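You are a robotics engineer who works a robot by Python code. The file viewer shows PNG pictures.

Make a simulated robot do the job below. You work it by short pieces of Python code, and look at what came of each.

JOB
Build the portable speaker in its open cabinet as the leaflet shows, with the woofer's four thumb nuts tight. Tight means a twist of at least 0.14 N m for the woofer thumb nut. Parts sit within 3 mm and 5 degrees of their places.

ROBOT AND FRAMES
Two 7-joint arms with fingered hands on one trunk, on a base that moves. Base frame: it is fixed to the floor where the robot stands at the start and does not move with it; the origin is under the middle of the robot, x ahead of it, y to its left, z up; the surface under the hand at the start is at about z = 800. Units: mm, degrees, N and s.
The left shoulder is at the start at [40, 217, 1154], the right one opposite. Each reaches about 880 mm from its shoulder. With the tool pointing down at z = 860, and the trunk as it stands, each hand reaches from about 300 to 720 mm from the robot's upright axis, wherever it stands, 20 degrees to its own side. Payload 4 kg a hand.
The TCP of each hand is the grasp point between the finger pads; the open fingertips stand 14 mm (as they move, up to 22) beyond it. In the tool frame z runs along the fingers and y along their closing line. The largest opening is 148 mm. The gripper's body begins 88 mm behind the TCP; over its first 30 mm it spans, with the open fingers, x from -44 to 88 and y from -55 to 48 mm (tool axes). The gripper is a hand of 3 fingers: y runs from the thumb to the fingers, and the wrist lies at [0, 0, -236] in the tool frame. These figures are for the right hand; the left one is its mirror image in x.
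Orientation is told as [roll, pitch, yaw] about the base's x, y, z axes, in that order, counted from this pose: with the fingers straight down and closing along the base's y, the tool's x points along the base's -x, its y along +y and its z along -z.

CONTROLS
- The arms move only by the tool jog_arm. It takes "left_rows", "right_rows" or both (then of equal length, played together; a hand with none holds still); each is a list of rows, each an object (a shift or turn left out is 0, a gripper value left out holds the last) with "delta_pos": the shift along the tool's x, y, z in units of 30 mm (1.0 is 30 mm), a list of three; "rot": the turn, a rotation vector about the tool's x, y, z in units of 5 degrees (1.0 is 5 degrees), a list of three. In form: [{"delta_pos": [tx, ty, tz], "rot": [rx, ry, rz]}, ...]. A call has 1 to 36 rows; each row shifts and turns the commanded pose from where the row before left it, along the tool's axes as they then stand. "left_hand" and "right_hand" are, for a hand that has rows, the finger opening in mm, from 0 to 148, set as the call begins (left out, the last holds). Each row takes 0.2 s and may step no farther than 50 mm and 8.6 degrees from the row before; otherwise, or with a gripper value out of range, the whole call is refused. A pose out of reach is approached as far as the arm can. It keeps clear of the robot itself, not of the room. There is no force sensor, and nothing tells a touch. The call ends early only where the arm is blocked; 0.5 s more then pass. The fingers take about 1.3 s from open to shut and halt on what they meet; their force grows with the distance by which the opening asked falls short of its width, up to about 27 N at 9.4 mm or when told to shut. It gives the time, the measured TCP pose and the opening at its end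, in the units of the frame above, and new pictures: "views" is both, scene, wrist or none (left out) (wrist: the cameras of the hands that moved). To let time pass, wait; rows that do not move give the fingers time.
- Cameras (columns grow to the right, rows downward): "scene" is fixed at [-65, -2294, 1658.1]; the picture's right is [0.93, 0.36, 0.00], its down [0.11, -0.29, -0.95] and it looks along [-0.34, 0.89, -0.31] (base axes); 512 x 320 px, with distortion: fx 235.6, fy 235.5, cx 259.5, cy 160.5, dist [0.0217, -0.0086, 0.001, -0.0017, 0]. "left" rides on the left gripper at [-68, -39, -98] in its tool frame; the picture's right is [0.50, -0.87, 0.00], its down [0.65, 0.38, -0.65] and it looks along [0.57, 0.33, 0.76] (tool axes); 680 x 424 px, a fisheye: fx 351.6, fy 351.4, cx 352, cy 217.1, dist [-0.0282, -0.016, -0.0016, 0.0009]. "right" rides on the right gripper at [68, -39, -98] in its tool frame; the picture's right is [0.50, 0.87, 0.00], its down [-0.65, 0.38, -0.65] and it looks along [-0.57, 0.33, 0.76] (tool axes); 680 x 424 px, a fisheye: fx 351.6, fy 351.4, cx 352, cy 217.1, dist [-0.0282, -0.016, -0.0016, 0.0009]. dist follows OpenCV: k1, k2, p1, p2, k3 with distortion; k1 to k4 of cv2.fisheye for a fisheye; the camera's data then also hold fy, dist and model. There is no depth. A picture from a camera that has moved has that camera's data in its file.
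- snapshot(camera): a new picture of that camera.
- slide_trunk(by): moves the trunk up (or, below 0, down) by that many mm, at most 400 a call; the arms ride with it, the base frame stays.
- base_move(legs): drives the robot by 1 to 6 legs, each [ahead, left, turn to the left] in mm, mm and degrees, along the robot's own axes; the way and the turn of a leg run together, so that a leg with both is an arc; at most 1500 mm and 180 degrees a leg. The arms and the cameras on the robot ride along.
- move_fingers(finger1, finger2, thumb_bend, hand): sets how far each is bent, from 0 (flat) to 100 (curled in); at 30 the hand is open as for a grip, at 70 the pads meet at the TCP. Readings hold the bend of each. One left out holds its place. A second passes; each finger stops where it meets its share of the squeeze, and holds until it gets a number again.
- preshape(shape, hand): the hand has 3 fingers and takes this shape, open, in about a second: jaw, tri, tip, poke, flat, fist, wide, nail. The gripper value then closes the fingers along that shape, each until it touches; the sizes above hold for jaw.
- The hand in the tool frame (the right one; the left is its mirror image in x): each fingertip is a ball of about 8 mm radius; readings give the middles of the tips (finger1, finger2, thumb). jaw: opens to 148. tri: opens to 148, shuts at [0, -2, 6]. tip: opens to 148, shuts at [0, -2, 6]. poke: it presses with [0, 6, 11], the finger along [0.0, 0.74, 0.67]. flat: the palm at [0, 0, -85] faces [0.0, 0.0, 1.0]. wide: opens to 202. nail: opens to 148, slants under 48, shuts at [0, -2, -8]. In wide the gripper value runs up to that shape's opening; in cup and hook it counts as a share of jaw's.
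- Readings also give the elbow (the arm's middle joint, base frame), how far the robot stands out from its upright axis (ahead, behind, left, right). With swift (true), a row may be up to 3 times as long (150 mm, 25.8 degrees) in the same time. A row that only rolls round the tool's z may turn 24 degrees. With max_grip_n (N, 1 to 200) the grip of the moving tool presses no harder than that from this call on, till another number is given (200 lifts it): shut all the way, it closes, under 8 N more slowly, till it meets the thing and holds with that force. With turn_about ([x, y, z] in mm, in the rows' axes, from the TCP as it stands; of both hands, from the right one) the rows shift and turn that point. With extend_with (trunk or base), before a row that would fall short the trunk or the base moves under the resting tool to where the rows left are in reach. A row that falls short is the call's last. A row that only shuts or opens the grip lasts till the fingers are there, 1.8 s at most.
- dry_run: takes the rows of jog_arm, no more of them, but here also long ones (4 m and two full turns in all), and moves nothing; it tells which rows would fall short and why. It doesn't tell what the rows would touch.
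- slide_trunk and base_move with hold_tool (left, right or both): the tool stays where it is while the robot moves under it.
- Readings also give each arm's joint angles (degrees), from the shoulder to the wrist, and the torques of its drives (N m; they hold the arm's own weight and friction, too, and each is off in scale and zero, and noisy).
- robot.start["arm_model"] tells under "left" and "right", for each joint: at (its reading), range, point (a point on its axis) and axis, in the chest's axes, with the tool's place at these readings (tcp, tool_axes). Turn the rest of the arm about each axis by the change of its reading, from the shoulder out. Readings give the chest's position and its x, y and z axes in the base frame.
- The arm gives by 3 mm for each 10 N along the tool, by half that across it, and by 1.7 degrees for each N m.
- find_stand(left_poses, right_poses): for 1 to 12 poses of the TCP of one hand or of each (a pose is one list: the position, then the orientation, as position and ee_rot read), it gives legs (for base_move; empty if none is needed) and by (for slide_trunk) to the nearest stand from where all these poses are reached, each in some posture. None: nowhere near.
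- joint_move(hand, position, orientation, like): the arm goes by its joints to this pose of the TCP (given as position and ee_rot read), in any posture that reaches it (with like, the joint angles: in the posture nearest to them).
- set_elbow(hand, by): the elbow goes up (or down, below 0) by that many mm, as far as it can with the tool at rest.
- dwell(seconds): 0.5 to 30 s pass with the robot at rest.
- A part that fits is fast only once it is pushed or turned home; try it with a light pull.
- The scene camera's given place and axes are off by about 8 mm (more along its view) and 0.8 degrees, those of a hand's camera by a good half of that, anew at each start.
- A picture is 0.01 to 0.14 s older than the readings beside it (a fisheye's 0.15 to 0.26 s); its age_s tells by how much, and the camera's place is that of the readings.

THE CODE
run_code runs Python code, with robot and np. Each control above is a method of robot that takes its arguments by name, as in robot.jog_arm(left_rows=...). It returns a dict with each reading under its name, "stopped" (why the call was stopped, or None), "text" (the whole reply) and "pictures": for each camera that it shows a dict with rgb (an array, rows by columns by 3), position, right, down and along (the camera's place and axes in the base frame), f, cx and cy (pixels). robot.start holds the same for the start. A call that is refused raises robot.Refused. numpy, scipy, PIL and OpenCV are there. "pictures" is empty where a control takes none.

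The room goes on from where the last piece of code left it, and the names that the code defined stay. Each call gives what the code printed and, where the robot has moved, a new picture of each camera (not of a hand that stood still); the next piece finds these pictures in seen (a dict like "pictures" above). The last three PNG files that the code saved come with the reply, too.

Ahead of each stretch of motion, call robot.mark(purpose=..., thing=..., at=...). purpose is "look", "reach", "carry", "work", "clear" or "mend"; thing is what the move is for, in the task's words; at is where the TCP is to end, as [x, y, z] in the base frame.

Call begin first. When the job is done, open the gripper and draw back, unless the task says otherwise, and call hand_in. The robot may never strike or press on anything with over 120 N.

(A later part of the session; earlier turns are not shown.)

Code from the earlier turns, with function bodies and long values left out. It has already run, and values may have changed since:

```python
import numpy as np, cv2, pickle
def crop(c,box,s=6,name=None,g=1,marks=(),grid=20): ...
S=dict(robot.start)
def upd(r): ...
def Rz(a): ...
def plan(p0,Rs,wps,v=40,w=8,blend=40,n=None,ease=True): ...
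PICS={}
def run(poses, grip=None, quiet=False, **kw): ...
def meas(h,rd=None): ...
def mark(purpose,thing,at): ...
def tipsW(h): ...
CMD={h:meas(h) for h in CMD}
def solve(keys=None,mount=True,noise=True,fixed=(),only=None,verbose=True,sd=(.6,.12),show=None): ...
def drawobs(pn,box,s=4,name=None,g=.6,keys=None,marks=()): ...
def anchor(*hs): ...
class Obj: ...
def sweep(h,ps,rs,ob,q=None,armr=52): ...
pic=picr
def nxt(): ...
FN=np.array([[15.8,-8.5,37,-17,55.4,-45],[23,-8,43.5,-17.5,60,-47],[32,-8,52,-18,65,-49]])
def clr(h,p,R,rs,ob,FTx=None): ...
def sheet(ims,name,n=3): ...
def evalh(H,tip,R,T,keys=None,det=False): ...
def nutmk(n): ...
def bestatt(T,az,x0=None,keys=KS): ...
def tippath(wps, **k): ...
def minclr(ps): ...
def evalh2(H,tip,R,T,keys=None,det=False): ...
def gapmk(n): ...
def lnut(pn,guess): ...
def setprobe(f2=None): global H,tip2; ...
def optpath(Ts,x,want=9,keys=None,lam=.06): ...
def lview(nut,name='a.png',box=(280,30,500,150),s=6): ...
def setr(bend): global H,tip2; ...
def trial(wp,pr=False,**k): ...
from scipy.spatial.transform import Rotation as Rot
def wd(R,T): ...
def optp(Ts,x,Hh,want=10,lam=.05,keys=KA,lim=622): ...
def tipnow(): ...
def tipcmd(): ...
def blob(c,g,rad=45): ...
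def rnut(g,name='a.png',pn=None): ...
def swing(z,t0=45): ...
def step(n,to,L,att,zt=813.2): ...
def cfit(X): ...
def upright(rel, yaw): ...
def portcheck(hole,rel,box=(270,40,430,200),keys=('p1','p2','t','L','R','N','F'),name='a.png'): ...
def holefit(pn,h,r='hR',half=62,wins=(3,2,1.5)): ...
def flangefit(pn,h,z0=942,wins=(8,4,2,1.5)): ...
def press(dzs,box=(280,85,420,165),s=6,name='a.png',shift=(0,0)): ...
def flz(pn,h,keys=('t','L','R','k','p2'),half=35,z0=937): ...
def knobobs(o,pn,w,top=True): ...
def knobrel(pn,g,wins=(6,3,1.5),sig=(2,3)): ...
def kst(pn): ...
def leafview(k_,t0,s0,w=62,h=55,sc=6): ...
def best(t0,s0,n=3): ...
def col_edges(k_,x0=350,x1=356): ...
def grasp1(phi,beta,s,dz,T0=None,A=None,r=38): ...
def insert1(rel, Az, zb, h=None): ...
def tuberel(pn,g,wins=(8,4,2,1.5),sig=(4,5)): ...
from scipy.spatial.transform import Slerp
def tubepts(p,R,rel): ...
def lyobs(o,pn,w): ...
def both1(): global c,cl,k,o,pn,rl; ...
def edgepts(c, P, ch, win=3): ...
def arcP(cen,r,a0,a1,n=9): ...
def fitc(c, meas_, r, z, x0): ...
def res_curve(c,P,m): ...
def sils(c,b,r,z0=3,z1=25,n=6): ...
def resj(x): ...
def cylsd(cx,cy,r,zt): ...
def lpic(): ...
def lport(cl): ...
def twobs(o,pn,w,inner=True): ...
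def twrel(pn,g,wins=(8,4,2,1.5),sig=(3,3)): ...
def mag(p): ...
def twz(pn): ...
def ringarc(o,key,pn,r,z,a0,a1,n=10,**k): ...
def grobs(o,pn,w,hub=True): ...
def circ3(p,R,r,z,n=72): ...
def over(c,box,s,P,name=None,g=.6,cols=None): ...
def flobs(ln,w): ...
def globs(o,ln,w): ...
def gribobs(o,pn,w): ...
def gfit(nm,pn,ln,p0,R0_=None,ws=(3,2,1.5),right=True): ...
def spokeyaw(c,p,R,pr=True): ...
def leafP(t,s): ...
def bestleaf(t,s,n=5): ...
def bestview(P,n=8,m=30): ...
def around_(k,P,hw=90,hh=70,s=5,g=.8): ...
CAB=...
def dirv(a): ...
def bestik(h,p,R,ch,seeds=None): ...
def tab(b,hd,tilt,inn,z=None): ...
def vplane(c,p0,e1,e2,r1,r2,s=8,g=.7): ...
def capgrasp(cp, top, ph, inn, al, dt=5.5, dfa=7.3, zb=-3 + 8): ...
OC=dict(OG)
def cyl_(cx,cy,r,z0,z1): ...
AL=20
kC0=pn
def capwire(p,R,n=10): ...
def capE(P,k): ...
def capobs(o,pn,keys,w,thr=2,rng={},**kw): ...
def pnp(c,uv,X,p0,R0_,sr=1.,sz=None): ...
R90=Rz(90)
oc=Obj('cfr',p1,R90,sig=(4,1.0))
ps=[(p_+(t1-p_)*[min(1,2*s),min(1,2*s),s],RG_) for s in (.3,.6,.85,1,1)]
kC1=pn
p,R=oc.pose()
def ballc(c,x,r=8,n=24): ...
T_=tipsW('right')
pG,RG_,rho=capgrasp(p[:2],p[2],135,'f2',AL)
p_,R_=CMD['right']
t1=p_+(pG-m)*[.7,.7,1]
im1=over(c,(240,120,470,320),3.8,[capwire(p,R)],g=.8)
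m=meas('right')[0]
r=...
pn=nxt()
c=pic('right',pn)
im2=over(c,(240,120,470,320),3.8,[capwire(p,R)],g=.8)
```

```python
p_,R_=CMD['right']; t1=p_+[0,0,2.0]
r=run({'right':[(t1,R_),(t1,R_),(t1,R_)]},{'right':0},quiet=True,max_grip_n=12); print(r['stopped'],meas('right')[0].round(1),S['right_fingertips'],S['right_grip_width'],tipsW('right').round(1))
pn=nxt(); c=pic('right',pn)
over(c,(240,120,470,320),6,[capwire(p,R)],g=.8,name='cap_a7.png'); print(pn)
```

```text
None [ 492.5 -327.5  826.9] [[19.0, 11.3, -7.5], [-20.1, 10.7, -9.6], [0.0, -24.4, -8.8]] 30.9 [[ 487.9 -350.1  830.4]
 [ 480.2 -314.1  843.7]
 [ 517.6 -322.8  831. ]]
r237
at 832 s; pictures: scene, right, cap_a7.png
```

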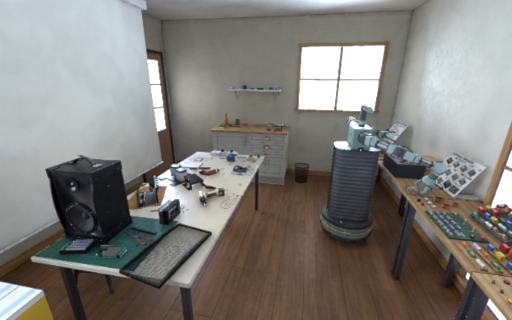

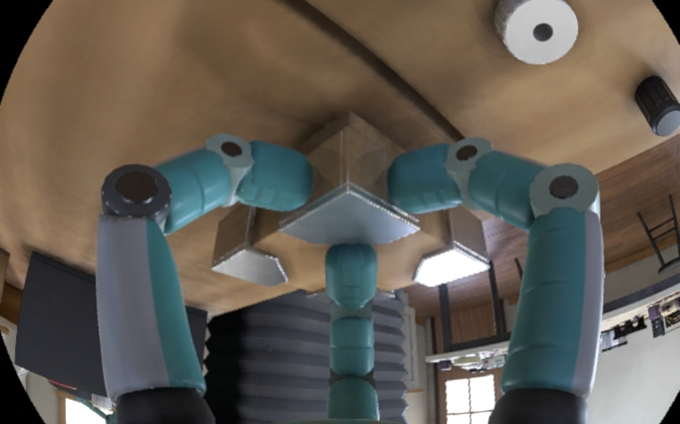

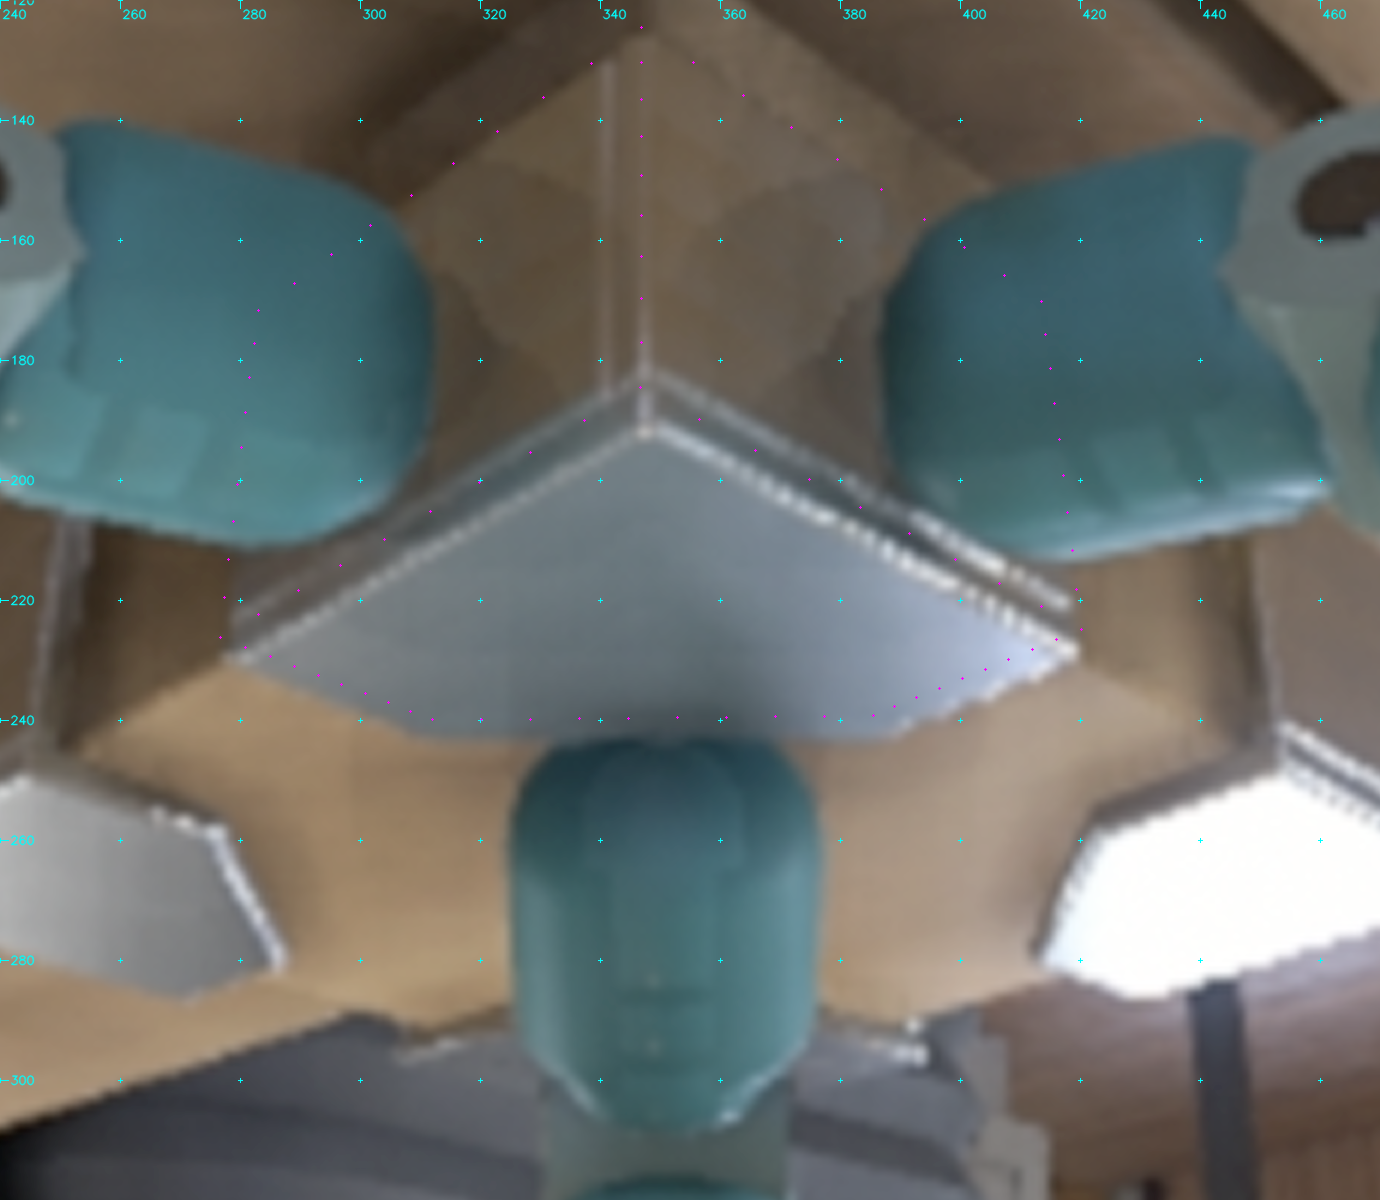

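```python
mark('carry','corner cap',[635,24,927])
p_,R_=CMD['right']
ps=[(p_+np.array([.4,-.4,0])*min(1,dz/6)+[0,0,dz],R_) for dz in (3,7,12,12)]
r=run({'right':ps},quiet=True); print(r['stopped'],meas('right')[0].round(1),S['right_fingertips'],S['right_grip_width'])
pn=nxt(); c=pic('right',pn)
pt,Rt=meas('right')
def capfit(nm,pn,p0,R0_,ws=(4,2.5,1.5),keys=('A','a','d','b','B'),sig=(3,3.),rng={}):
    o=Obj(nm,p0,R0_,sig=sig)
    for w in ws:
        capobs(o,pn,keys,w,rng=rng)
        solve(keys=lambda k:k[0].startswith(nm+':'),mount=False,noise=False,only=lambda n:n.startswith(nm+'_'),verbose=w==ws[-1])
    p,R=o.pose(); print(nm,p.round(2),'normal',np.degrees(R[:2,2]).round(2),'yaw',np.degrees(np.arctan2(R[1,0],R[0,0])).round(2)); return o
o=capfit('c1a',pn,p+(pt-[492.5,-327.5,826.9])+[0,0,1],R90)
over(c,(240,100,470,320),6,[capwire(*o.pose())],g=.8,name='cap_a8.png'); print(pn)
```

```text
None [ 493.4 -328.5  837.4] [[17.6, 8.2, -8.5], [-19.7, 10.7, -9.2], [-0.3, -22.6, -9.1]] 29.5
c1a_rx=-0.6(0.3) c1a_ry=-2.6(0.3) c1a_rz=-0.1(0.5) c1a_x=508.1(0.4) c1a_y=-343.3(0.5) c1a_z=848.1(0.5)

rms 0.17 bad: []
c1a [ 508.1  -343.34  848.14] normal [-2.64  0.6 ] yaw 89.86
r238
at 833 s; pictures: scene, right, cap_a8.png
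```

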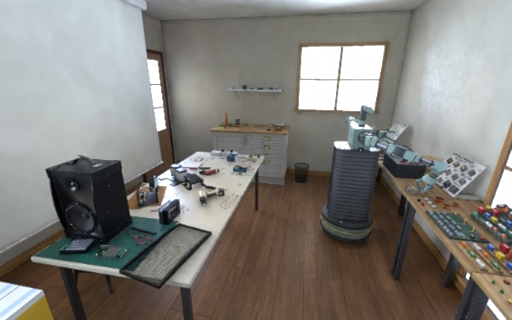

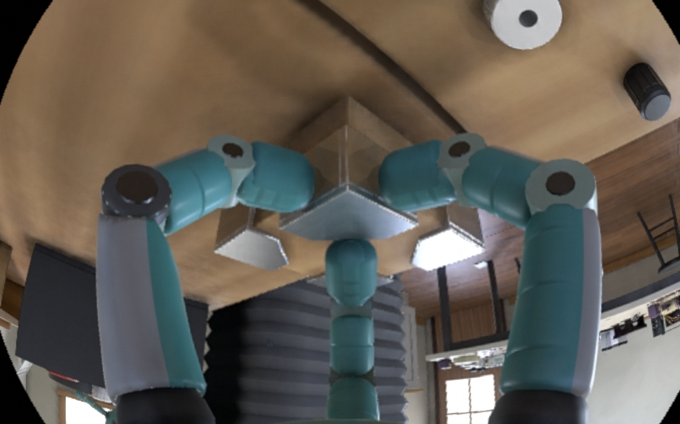

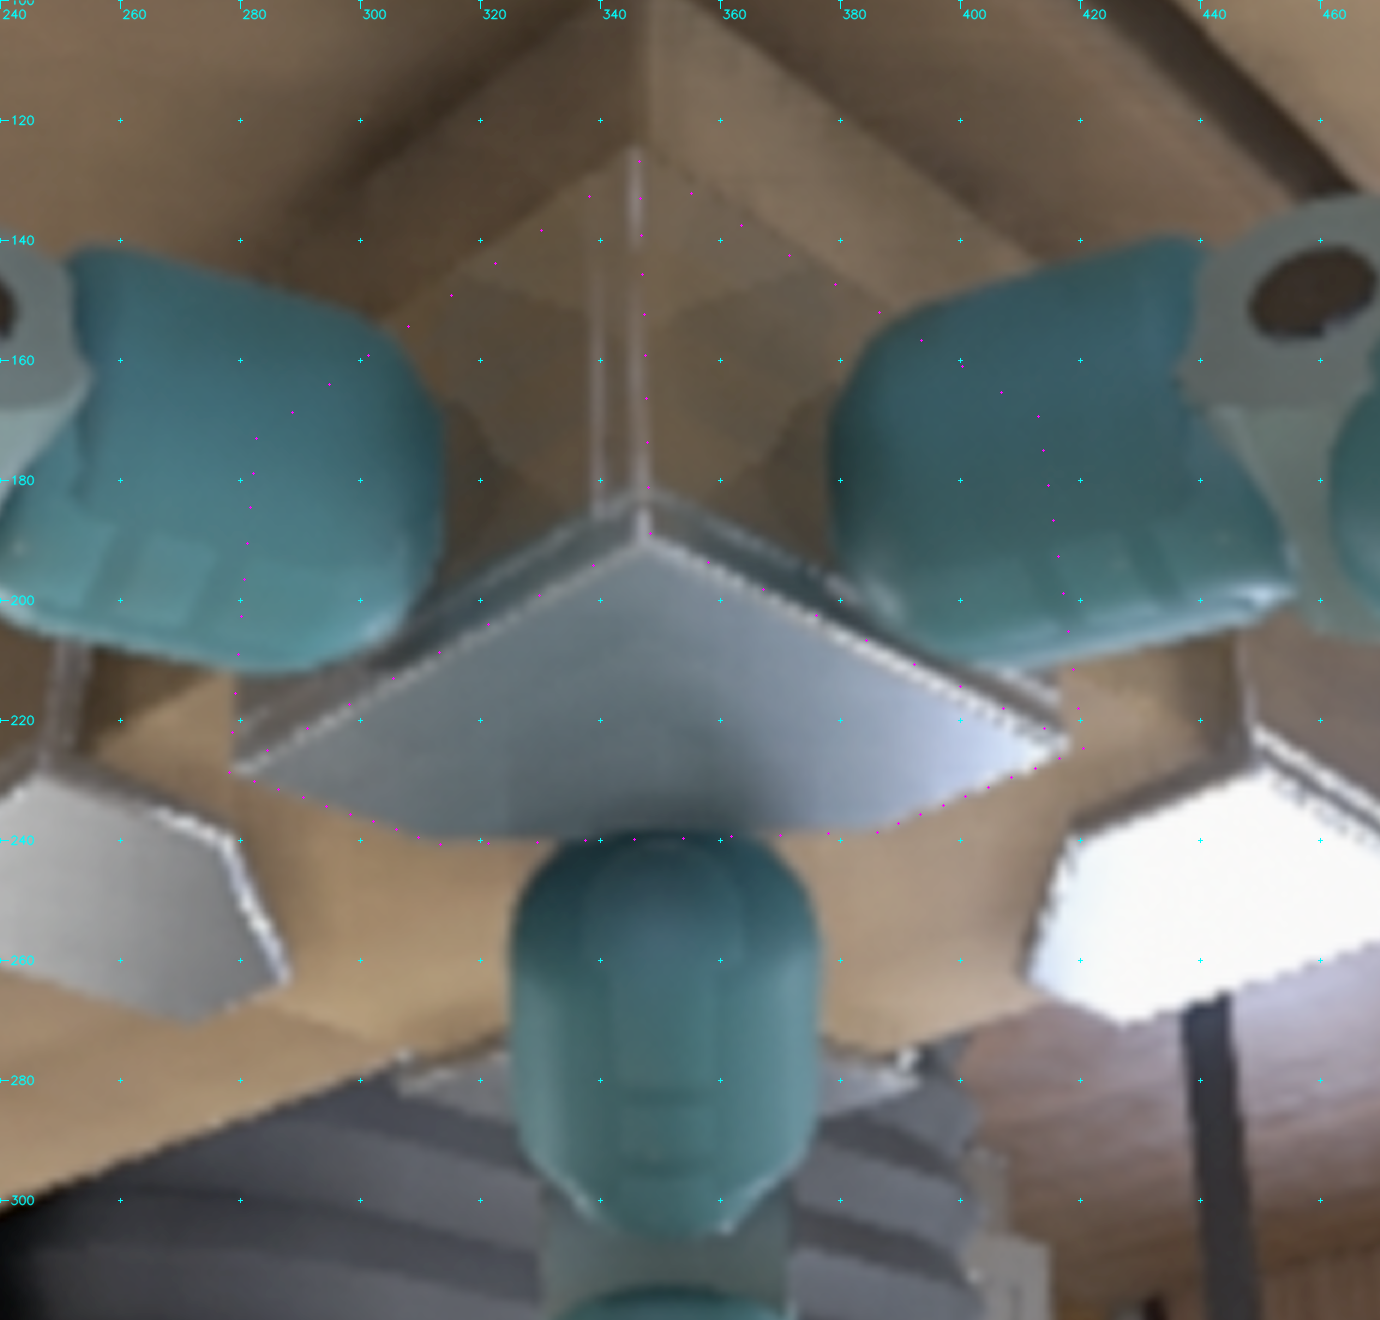

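```python
def relof(o):
    pt,Rt=meas('right'); p,R=o.pose(); return (Rt.T@(p-pt),Rt.T@R)
def predict(rel):
    pt,Rt=meas('right'); return pt+Rt@rel[0],Rt@rel[1]
rel1=relof(o)
p_,R_=CMD['right']
ps=[(p_+[0,0,dz],R_) for dz in (4,9,9)]
r=run({'right':ps},quiet=True); print(r['stopped'],meas('right')[0].round(1),S['right_fingertips'],S['right_grip_width'])
pn=nxt(); c=pic('right',pn)
o=capfit('c1b',pn,*predict(rel1),ws=(2.5,1.5)); rel2=relof(o)
print(rel1[0].round(2),rel2[0].round(2),Rot.from_matrix(rel2[1]@rel1[1].T).as_rotvec(degrees=True).round(2))
sheet([crop(PICS['r238'],(260,110,440,280),5,g=.8),crop(c,(260,110,440,280),5,g=.8)],'cap_a9.png',2); print(pn)
```

```text
None [ 494.  -328.2  846. ] [[17.6, 8.2, -8.5], [-19.7, 10.7, -9.2], [-0.3, -22.6, -9.1]] 29.1
c1b_rx=-1.3(1.1) c1b_ry=1.2(0.4) c1b_rz=3.4(1.1) c1b_x=509.5(0.7) c1b_y=-341.2(1.4) c1b_z=857.0(0.7)

rms 0.31 bad: []
c1b [ 509.47 -341.22  857.01] normal [-1.64  1.85] yaw 93.46
[ 13.94  -7.86 -17.18] [ 12.43  -9.06 -17.16] [-2.4   1.48 -2.61]
r239
at 834 s; pictures: scene, right, cap_a9.png
```

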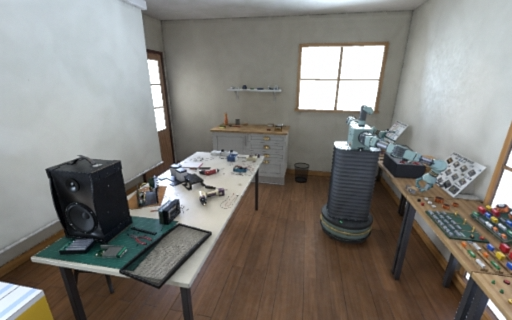

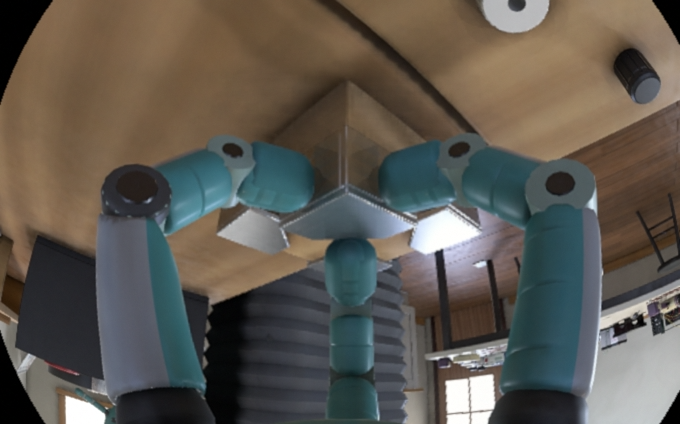

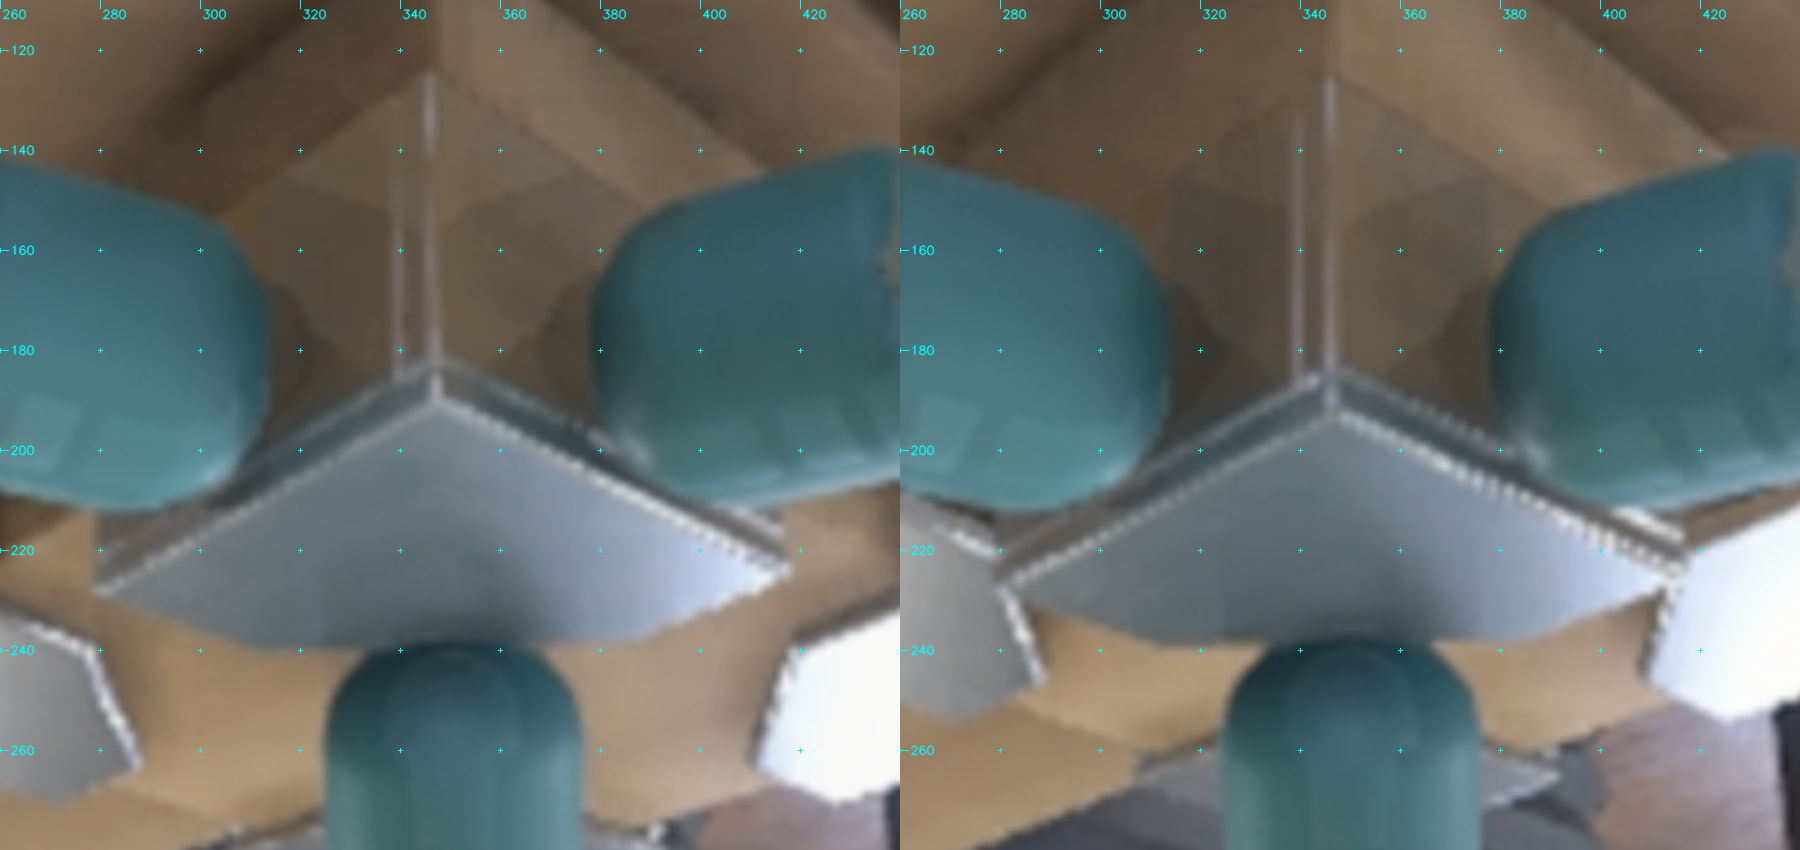

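```python
r=robot.dwell(seconds=1.5); upd(r)
pn=nxt(); c=pic('right',pn); print(S['right_fingertips'],S['right_grip_width'])
sheet([crop(PICS['r239'],(260,110,440,280),5,g=.8),crop(c,(260,110,440,280),5,g=.8)],'cap_a10.png',2); print(pn)
```

```text
[[18.0, 9.9, -9.2], [-19.7, 10.7, -9.2], [-0.3, -22.6, -9.1]] 29.0
r240
at 836 s; pictures: scene, cap_a10.png
```

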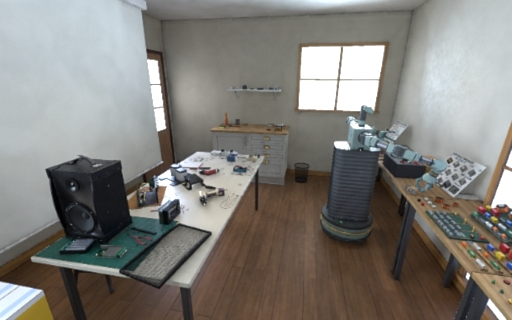

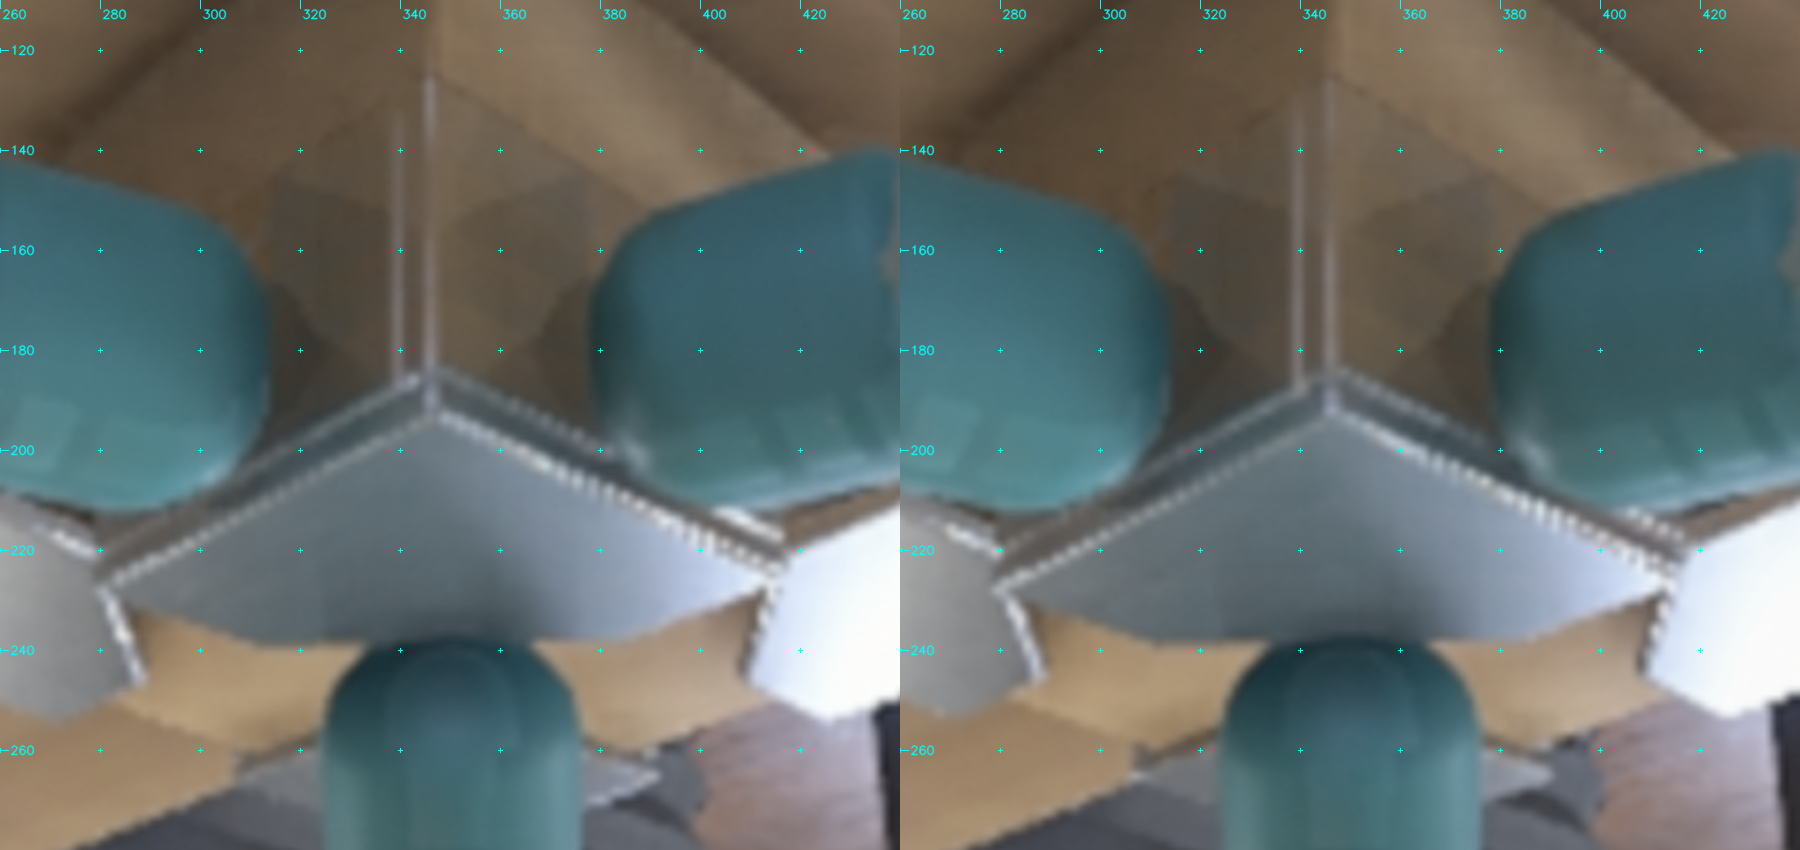

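```python
CAPV=np.array([[0,0,0],[36.5,0,0],[36.5,16.4,0],[16.4,36.5,0],[0,36.5,0.]])
p0,Rr0=predict(rel1)
X6=np.vstack([CAPV,[[0,0,-24.3]]])
p1,R1_,e=pnp(c,np.array([[346.3,192],[278,228.5],[311,239.3],[384,238.3],[418.5,224],[346,124.5]]),X6,p0,Rr0,5); print(p1.round(1),np.degrees(R1_[:2,2]).round(1),e)
o=capfit('c1c',pn,p1,R1_,ws=(1.5,1.2),sig=(1.5,1.5),rng=dict(A=(.08,.6),B=(.4,.92),a=(.45,.9),b=(.1,.55))); rel2=relof(o); print(rel2[0].round(2))
def captarget(k,out=0,up=0):
    cp,ph=CAB[k]; return np.array([*cp,937.8+up])-(3.3+out)*2**.5*dirv(ph),Rz(ph-45-.2)
def handof(P,Rc,rel):
    Rh=Rc@rel[1].T; return P-Rh@rel[0],Rh
pP,RP=handof(*captarget('fr'),rel2); print(pP.round(1),Rot.from_matrix(RP@RG_.T).as_rotvec(degrees=True).round(1))
pH,_=handof(*captarget('fr',4,33),rel2)
anchor('right'); p_,R_=CMD['right']
SL=Slerp([0,1],Rot.from_matrix([R_,RP]))
wps=[(p_+[1,-1,35],R_),(np.array([530,-230,950.]),SL(.3).as_matrix()),(np.array([620,-30,985.]),RP),(pH,RP)]
ps=plan(p_,R_,wps,v=28,blend=45); print(len(ps),np.array([p for p,_ in ps]).round(0)[[0,1,2,3,4,-5,-4,-3,-2,-1]])
Q=sweep('right',ps[3:],(22,22,22),OC); print(Q[::4].round(0))
print([x for x in clr('right',pP,RP,(28,)*3,OC,FN)][:4])
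```

```text
[ 508.7 -342.7  858.6] [-4.2  2.4] 0.9427678729738629
c1c_rx=-0.2(0.3) c1c_ry=0.4(0.3) c1c_rz=0.0(0.6) c1c_x=508.2(0.6) c1c_y=-342.5(0.6) c1c_z=858.3(0.6)

rms 0.15 bad: []
c1c [ 508.16 -342.5   858.3 ] normal [-3.79  2.53] yaw 89.75
[ 12.9   -7.27 -18.25]
[637.2  21.7 927.2] [2.3 3.6 0.3]
18 [[ 494. -329.  856.]
 [ 495. -328.  871.]
 [ 500. -315.  889.]
 [ 509. -290.  908.]
 [ 516. -269.  923.]
 [ 610.  -51.  980.]
 [ 621.  -27.  979.]
 [ 630.   -7.  973.]
 [ 638.   10.  964.]
 [ 641.   18.  960.]]
right ikerr 0 [(23.8, 'cab', 'th0'), (38.6, 'portA', 'f20'), (63.6, 'block', 'f10'), (78.0, 'knob', 'f20'), (89.0, 'leaf', 'cam')] q end [  95.5   28.6  -98.3   55.5 -101.1  119.7  -28.8]
[[  99.   65. -109.   66. -108.  118.  -56.]
 [ 102.   58. -106.   72. -107.  122.  -44.]
 [ 100.   47. -102.   69. -103.  122.  -35.]
 [  97.   32.  -99.   59. -101.  121.  -30.]]
[(3.1, 'cab', 'f20'), (9.0, 'portA', 'f20'), (60.9, 'knob', 'f20'), (71.5, 'rtop', 'th0')]
at 836 s; pictures: none, as the robot has not moved
```

```python
mark('carry','corner cap',pP)
r=run({'right':ps},quiet=True); print(r['stopped'],meas('right')[0].round(1),S['right_fingertips'],S['right_grip_width'],S['right_joint angles'])
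pn=nxt(); c=pic('right',pn)
def cabwire(k,L=90,n=19):
    cp,ph=CAB[k]; P0_=np.array([*cp,934.8]); a,b=dirv(ph-45-.2),dirv(ph+45-.2); s=np.linspace(0,L,n)[:,None]
    return np.vstack([P0_+s*a,P0_+s*b,P0_+s*[0,0,-1]])
over(c,(180,20,520,300),4.5,[capwire(*predict(rel2)),cabwire('fr')],g=.55,name='cap_b1.png'); print(pn)
```

```text
None [641.8  18.5 964.4] [[16.2, 8.7, -8.2], [-22.4, 10.8, -10.2], [0.1, -21.6, -8.6]] 29.1 [95.8, 29.7, -97.2, 57.0, -101.3, 120.0, -27.9]
r241
at 840 s; pictures: scene, right, cap_b1.png
```

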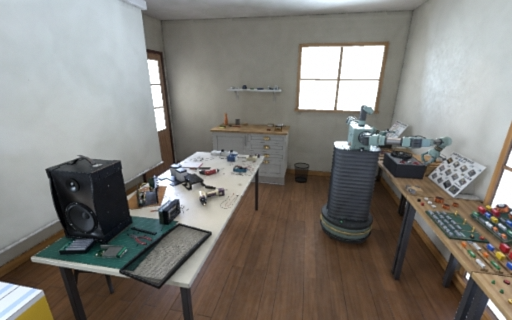

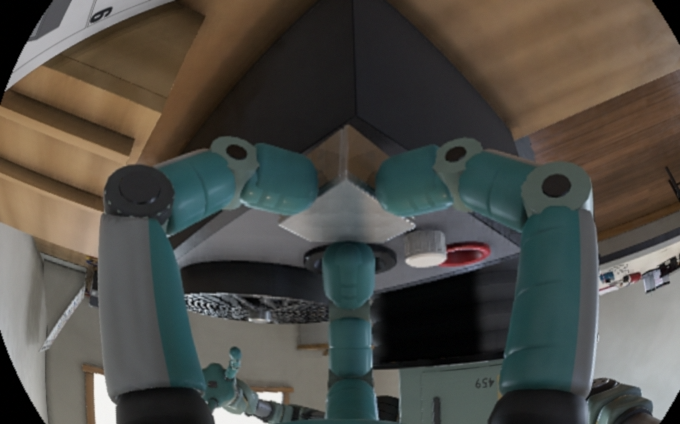

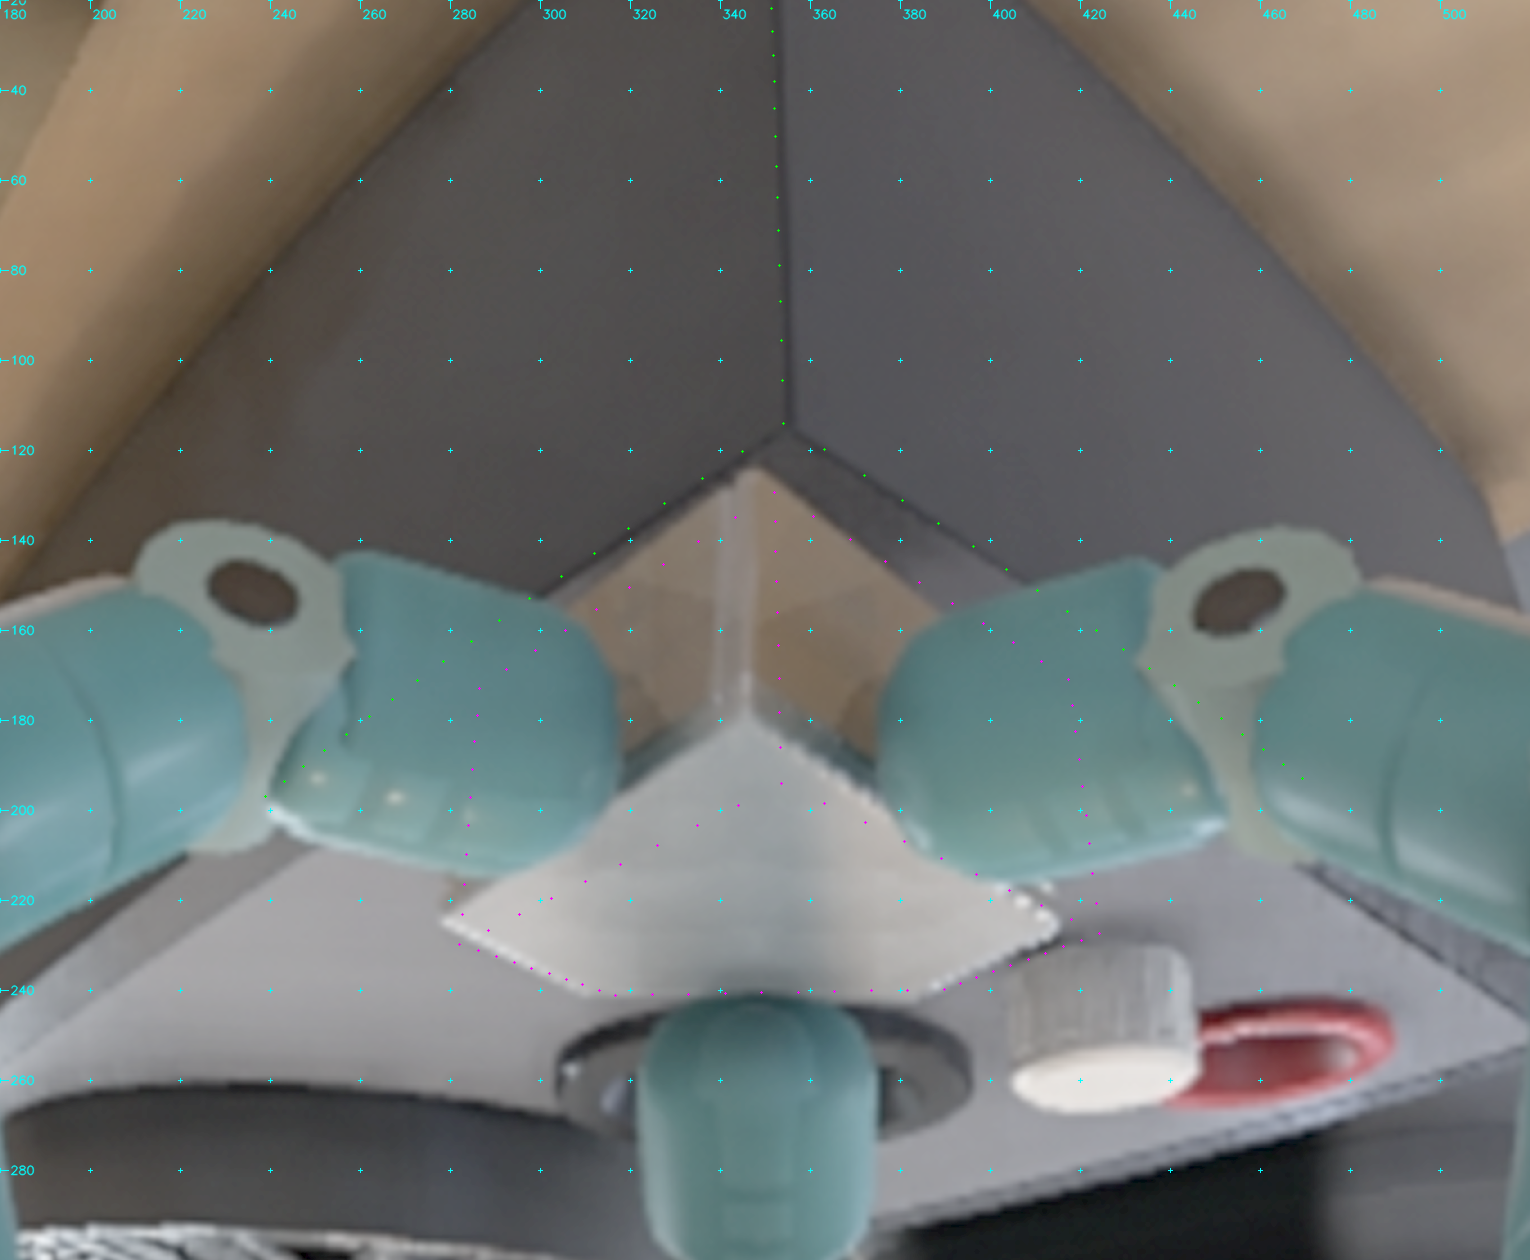

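```python
p0,Rr0=predict(rel2)
p1,R1_,e=pnp(c,np.array([[345.3,179.5],[277.7,224.5],[311,241.3],[384,241.5],[416.5,226],[346.5,123.5]]),X6,p0,Rr0,10); print(p1.round(1),np.degrees(R1_[:2,2]).round(1),e)
o=capfit('c1d',pn,p1,R1_,ws=(1.5,1.2),sig=(1.5,2.5),keys=('A','B','a','b','d','Ab','Bb'),rng=dict(A=(.08,.35),B=(.65,.92),a=(.1,.9),b=(.1,.9),Ab=(.05,.5),Bb=(.05,.5))); rel3=relof(o); print(rel3[0].round(2))
def cornerfit(nm,pn,k,ws=(3,1.5),segs=None,p0=None):
    cp,ph=CAB[k]; oo=Obj(nm,np.array([*cp,934.8]) if p0 is None else p0,Rz(ph-45-.2),sig=(2.5,.3))
    segs=segs or dict(x=((3,0,0),(30,0,0)),y=((0,3,0),(0,30,0)),z=((0,0,-4),(0,0,-120)),xb=((5,0,-132),(130,0,-132)),yb=((0,5,-132),(0,130,-132)))
    for w in ws:
        for kk,(a,b) in segs.items():
            X=np.linspace(a,b,12); oo.edge(kk,pn,lambda P,X=X:X,win=w,thr=.8)
        solve(keys=lambda q:q[0].startswith(nm+':'),mount=False,noise=False,only=lambda n:n.startswith(nm+'_'),verbose=w==ws[-1])
    return oo
ok=cornerfit('kfr',pn,'fr',segs=dict(x=((3,0,0),(26,0,0)),y=((0,3,0),(0,26,0)),z=((0,0,-4),(0,0,-120)),x2=((120,0,0),(150,0,0))))
print(ok.pose()[0])
drawobs(pn,(180,20,520,300),4.5,'cap_b2.png',keys=lambda k:k[0].startswith('kfr:') or k[0].startswith('c1d:'),g=.55)
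```

```text
[658.1   5.5 969.7] [ 7.3 -5.1] 0.8311904746821314
c1d_rx=0.1(0.2) c1d_ry=-0.1(0.2) c1d_rz=-0.8(0.4) c1d_x=659.1(0.2) c1d_y=4.1(0.2) c1d_z=970.5(0.1)

rms 0.31 bad: []
c1d [659.11   4.07 970.51] normal [ 7.16 -5.33] yaw 88.65
[ 14.53 -10.67 -14.89]
kfr_rx=-0.1(0.2) kfr_ry=-0.2(0.2) kfr_rz=-0.2(0.2) kfr_x=647.5(1.4) kfr_y=9.6(1.3) kfr_z=935.3(1.6)

rms 0.22 bad: []
[647.54497188   9.6298697  935.34976796]
at 840 s; pictures: cap_b2.png
```

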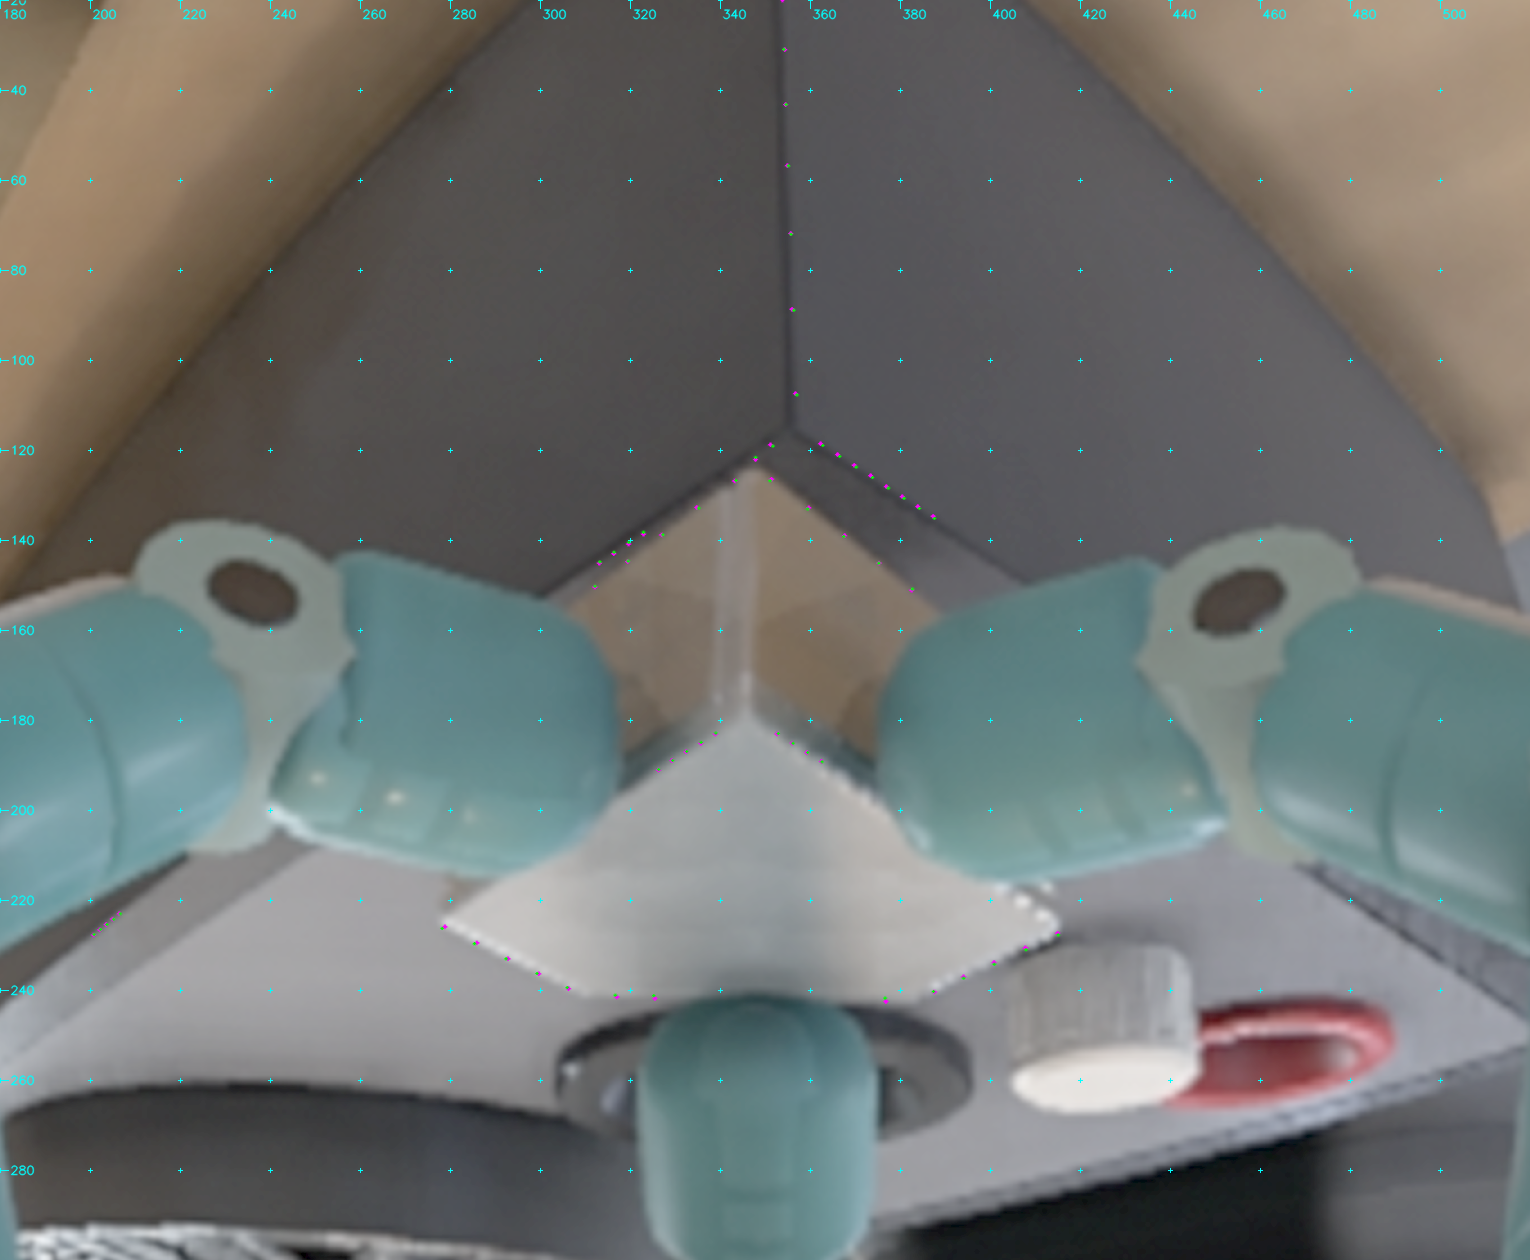

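```python
CAB['fr']=(np.array([647.6,10.0]),135)
pP,RP=handof(*captarget('fr'),rel3); print(pP.round(1),np.degrees(np.arccos(-RP[2,2])))
pa,_=handof(*captarget('fr',3.5,29),rel3); pb,_=handof(*captarget('fr',3,12),rel3)
anchor('right'); p_,R_=CMD['right']; SL=Slerp([0,1],Rot.from_matrix([R_,RP]))
ps=[(p_+(pa-p_)*s,SL(s).as_matrix()) for s in (.3,.7,1)]+[(pa+(pb-pa)*s,RP) for s in (.3,.65,1,1)]
r=run({'right':ps},quiet=True); print(r['stopped'],meas('right')[0].round(1),pb.round(1),S['right_fingertips'],S['right_grip_width'])
pn=nxt(); c=pic('right',pn)
over(c,(220,80,480,300),5.5,[capwire(*predict(rel3)),cabwire('fr')],g=.55,name='cap_b3.png'); print(pn)
```

```text
[634.4  20.2 928.3] 15.601487588481463
None [637.5  17.1 939.1] [637.4  17.2 940.3] [[16.2, 8.7, -8.2], [-21.8, 11.1, -8.9], [0.1, -21.6, -8.6]] 29.0
r242
at 842 s; pictures: scene, right, cap_b3.png
```

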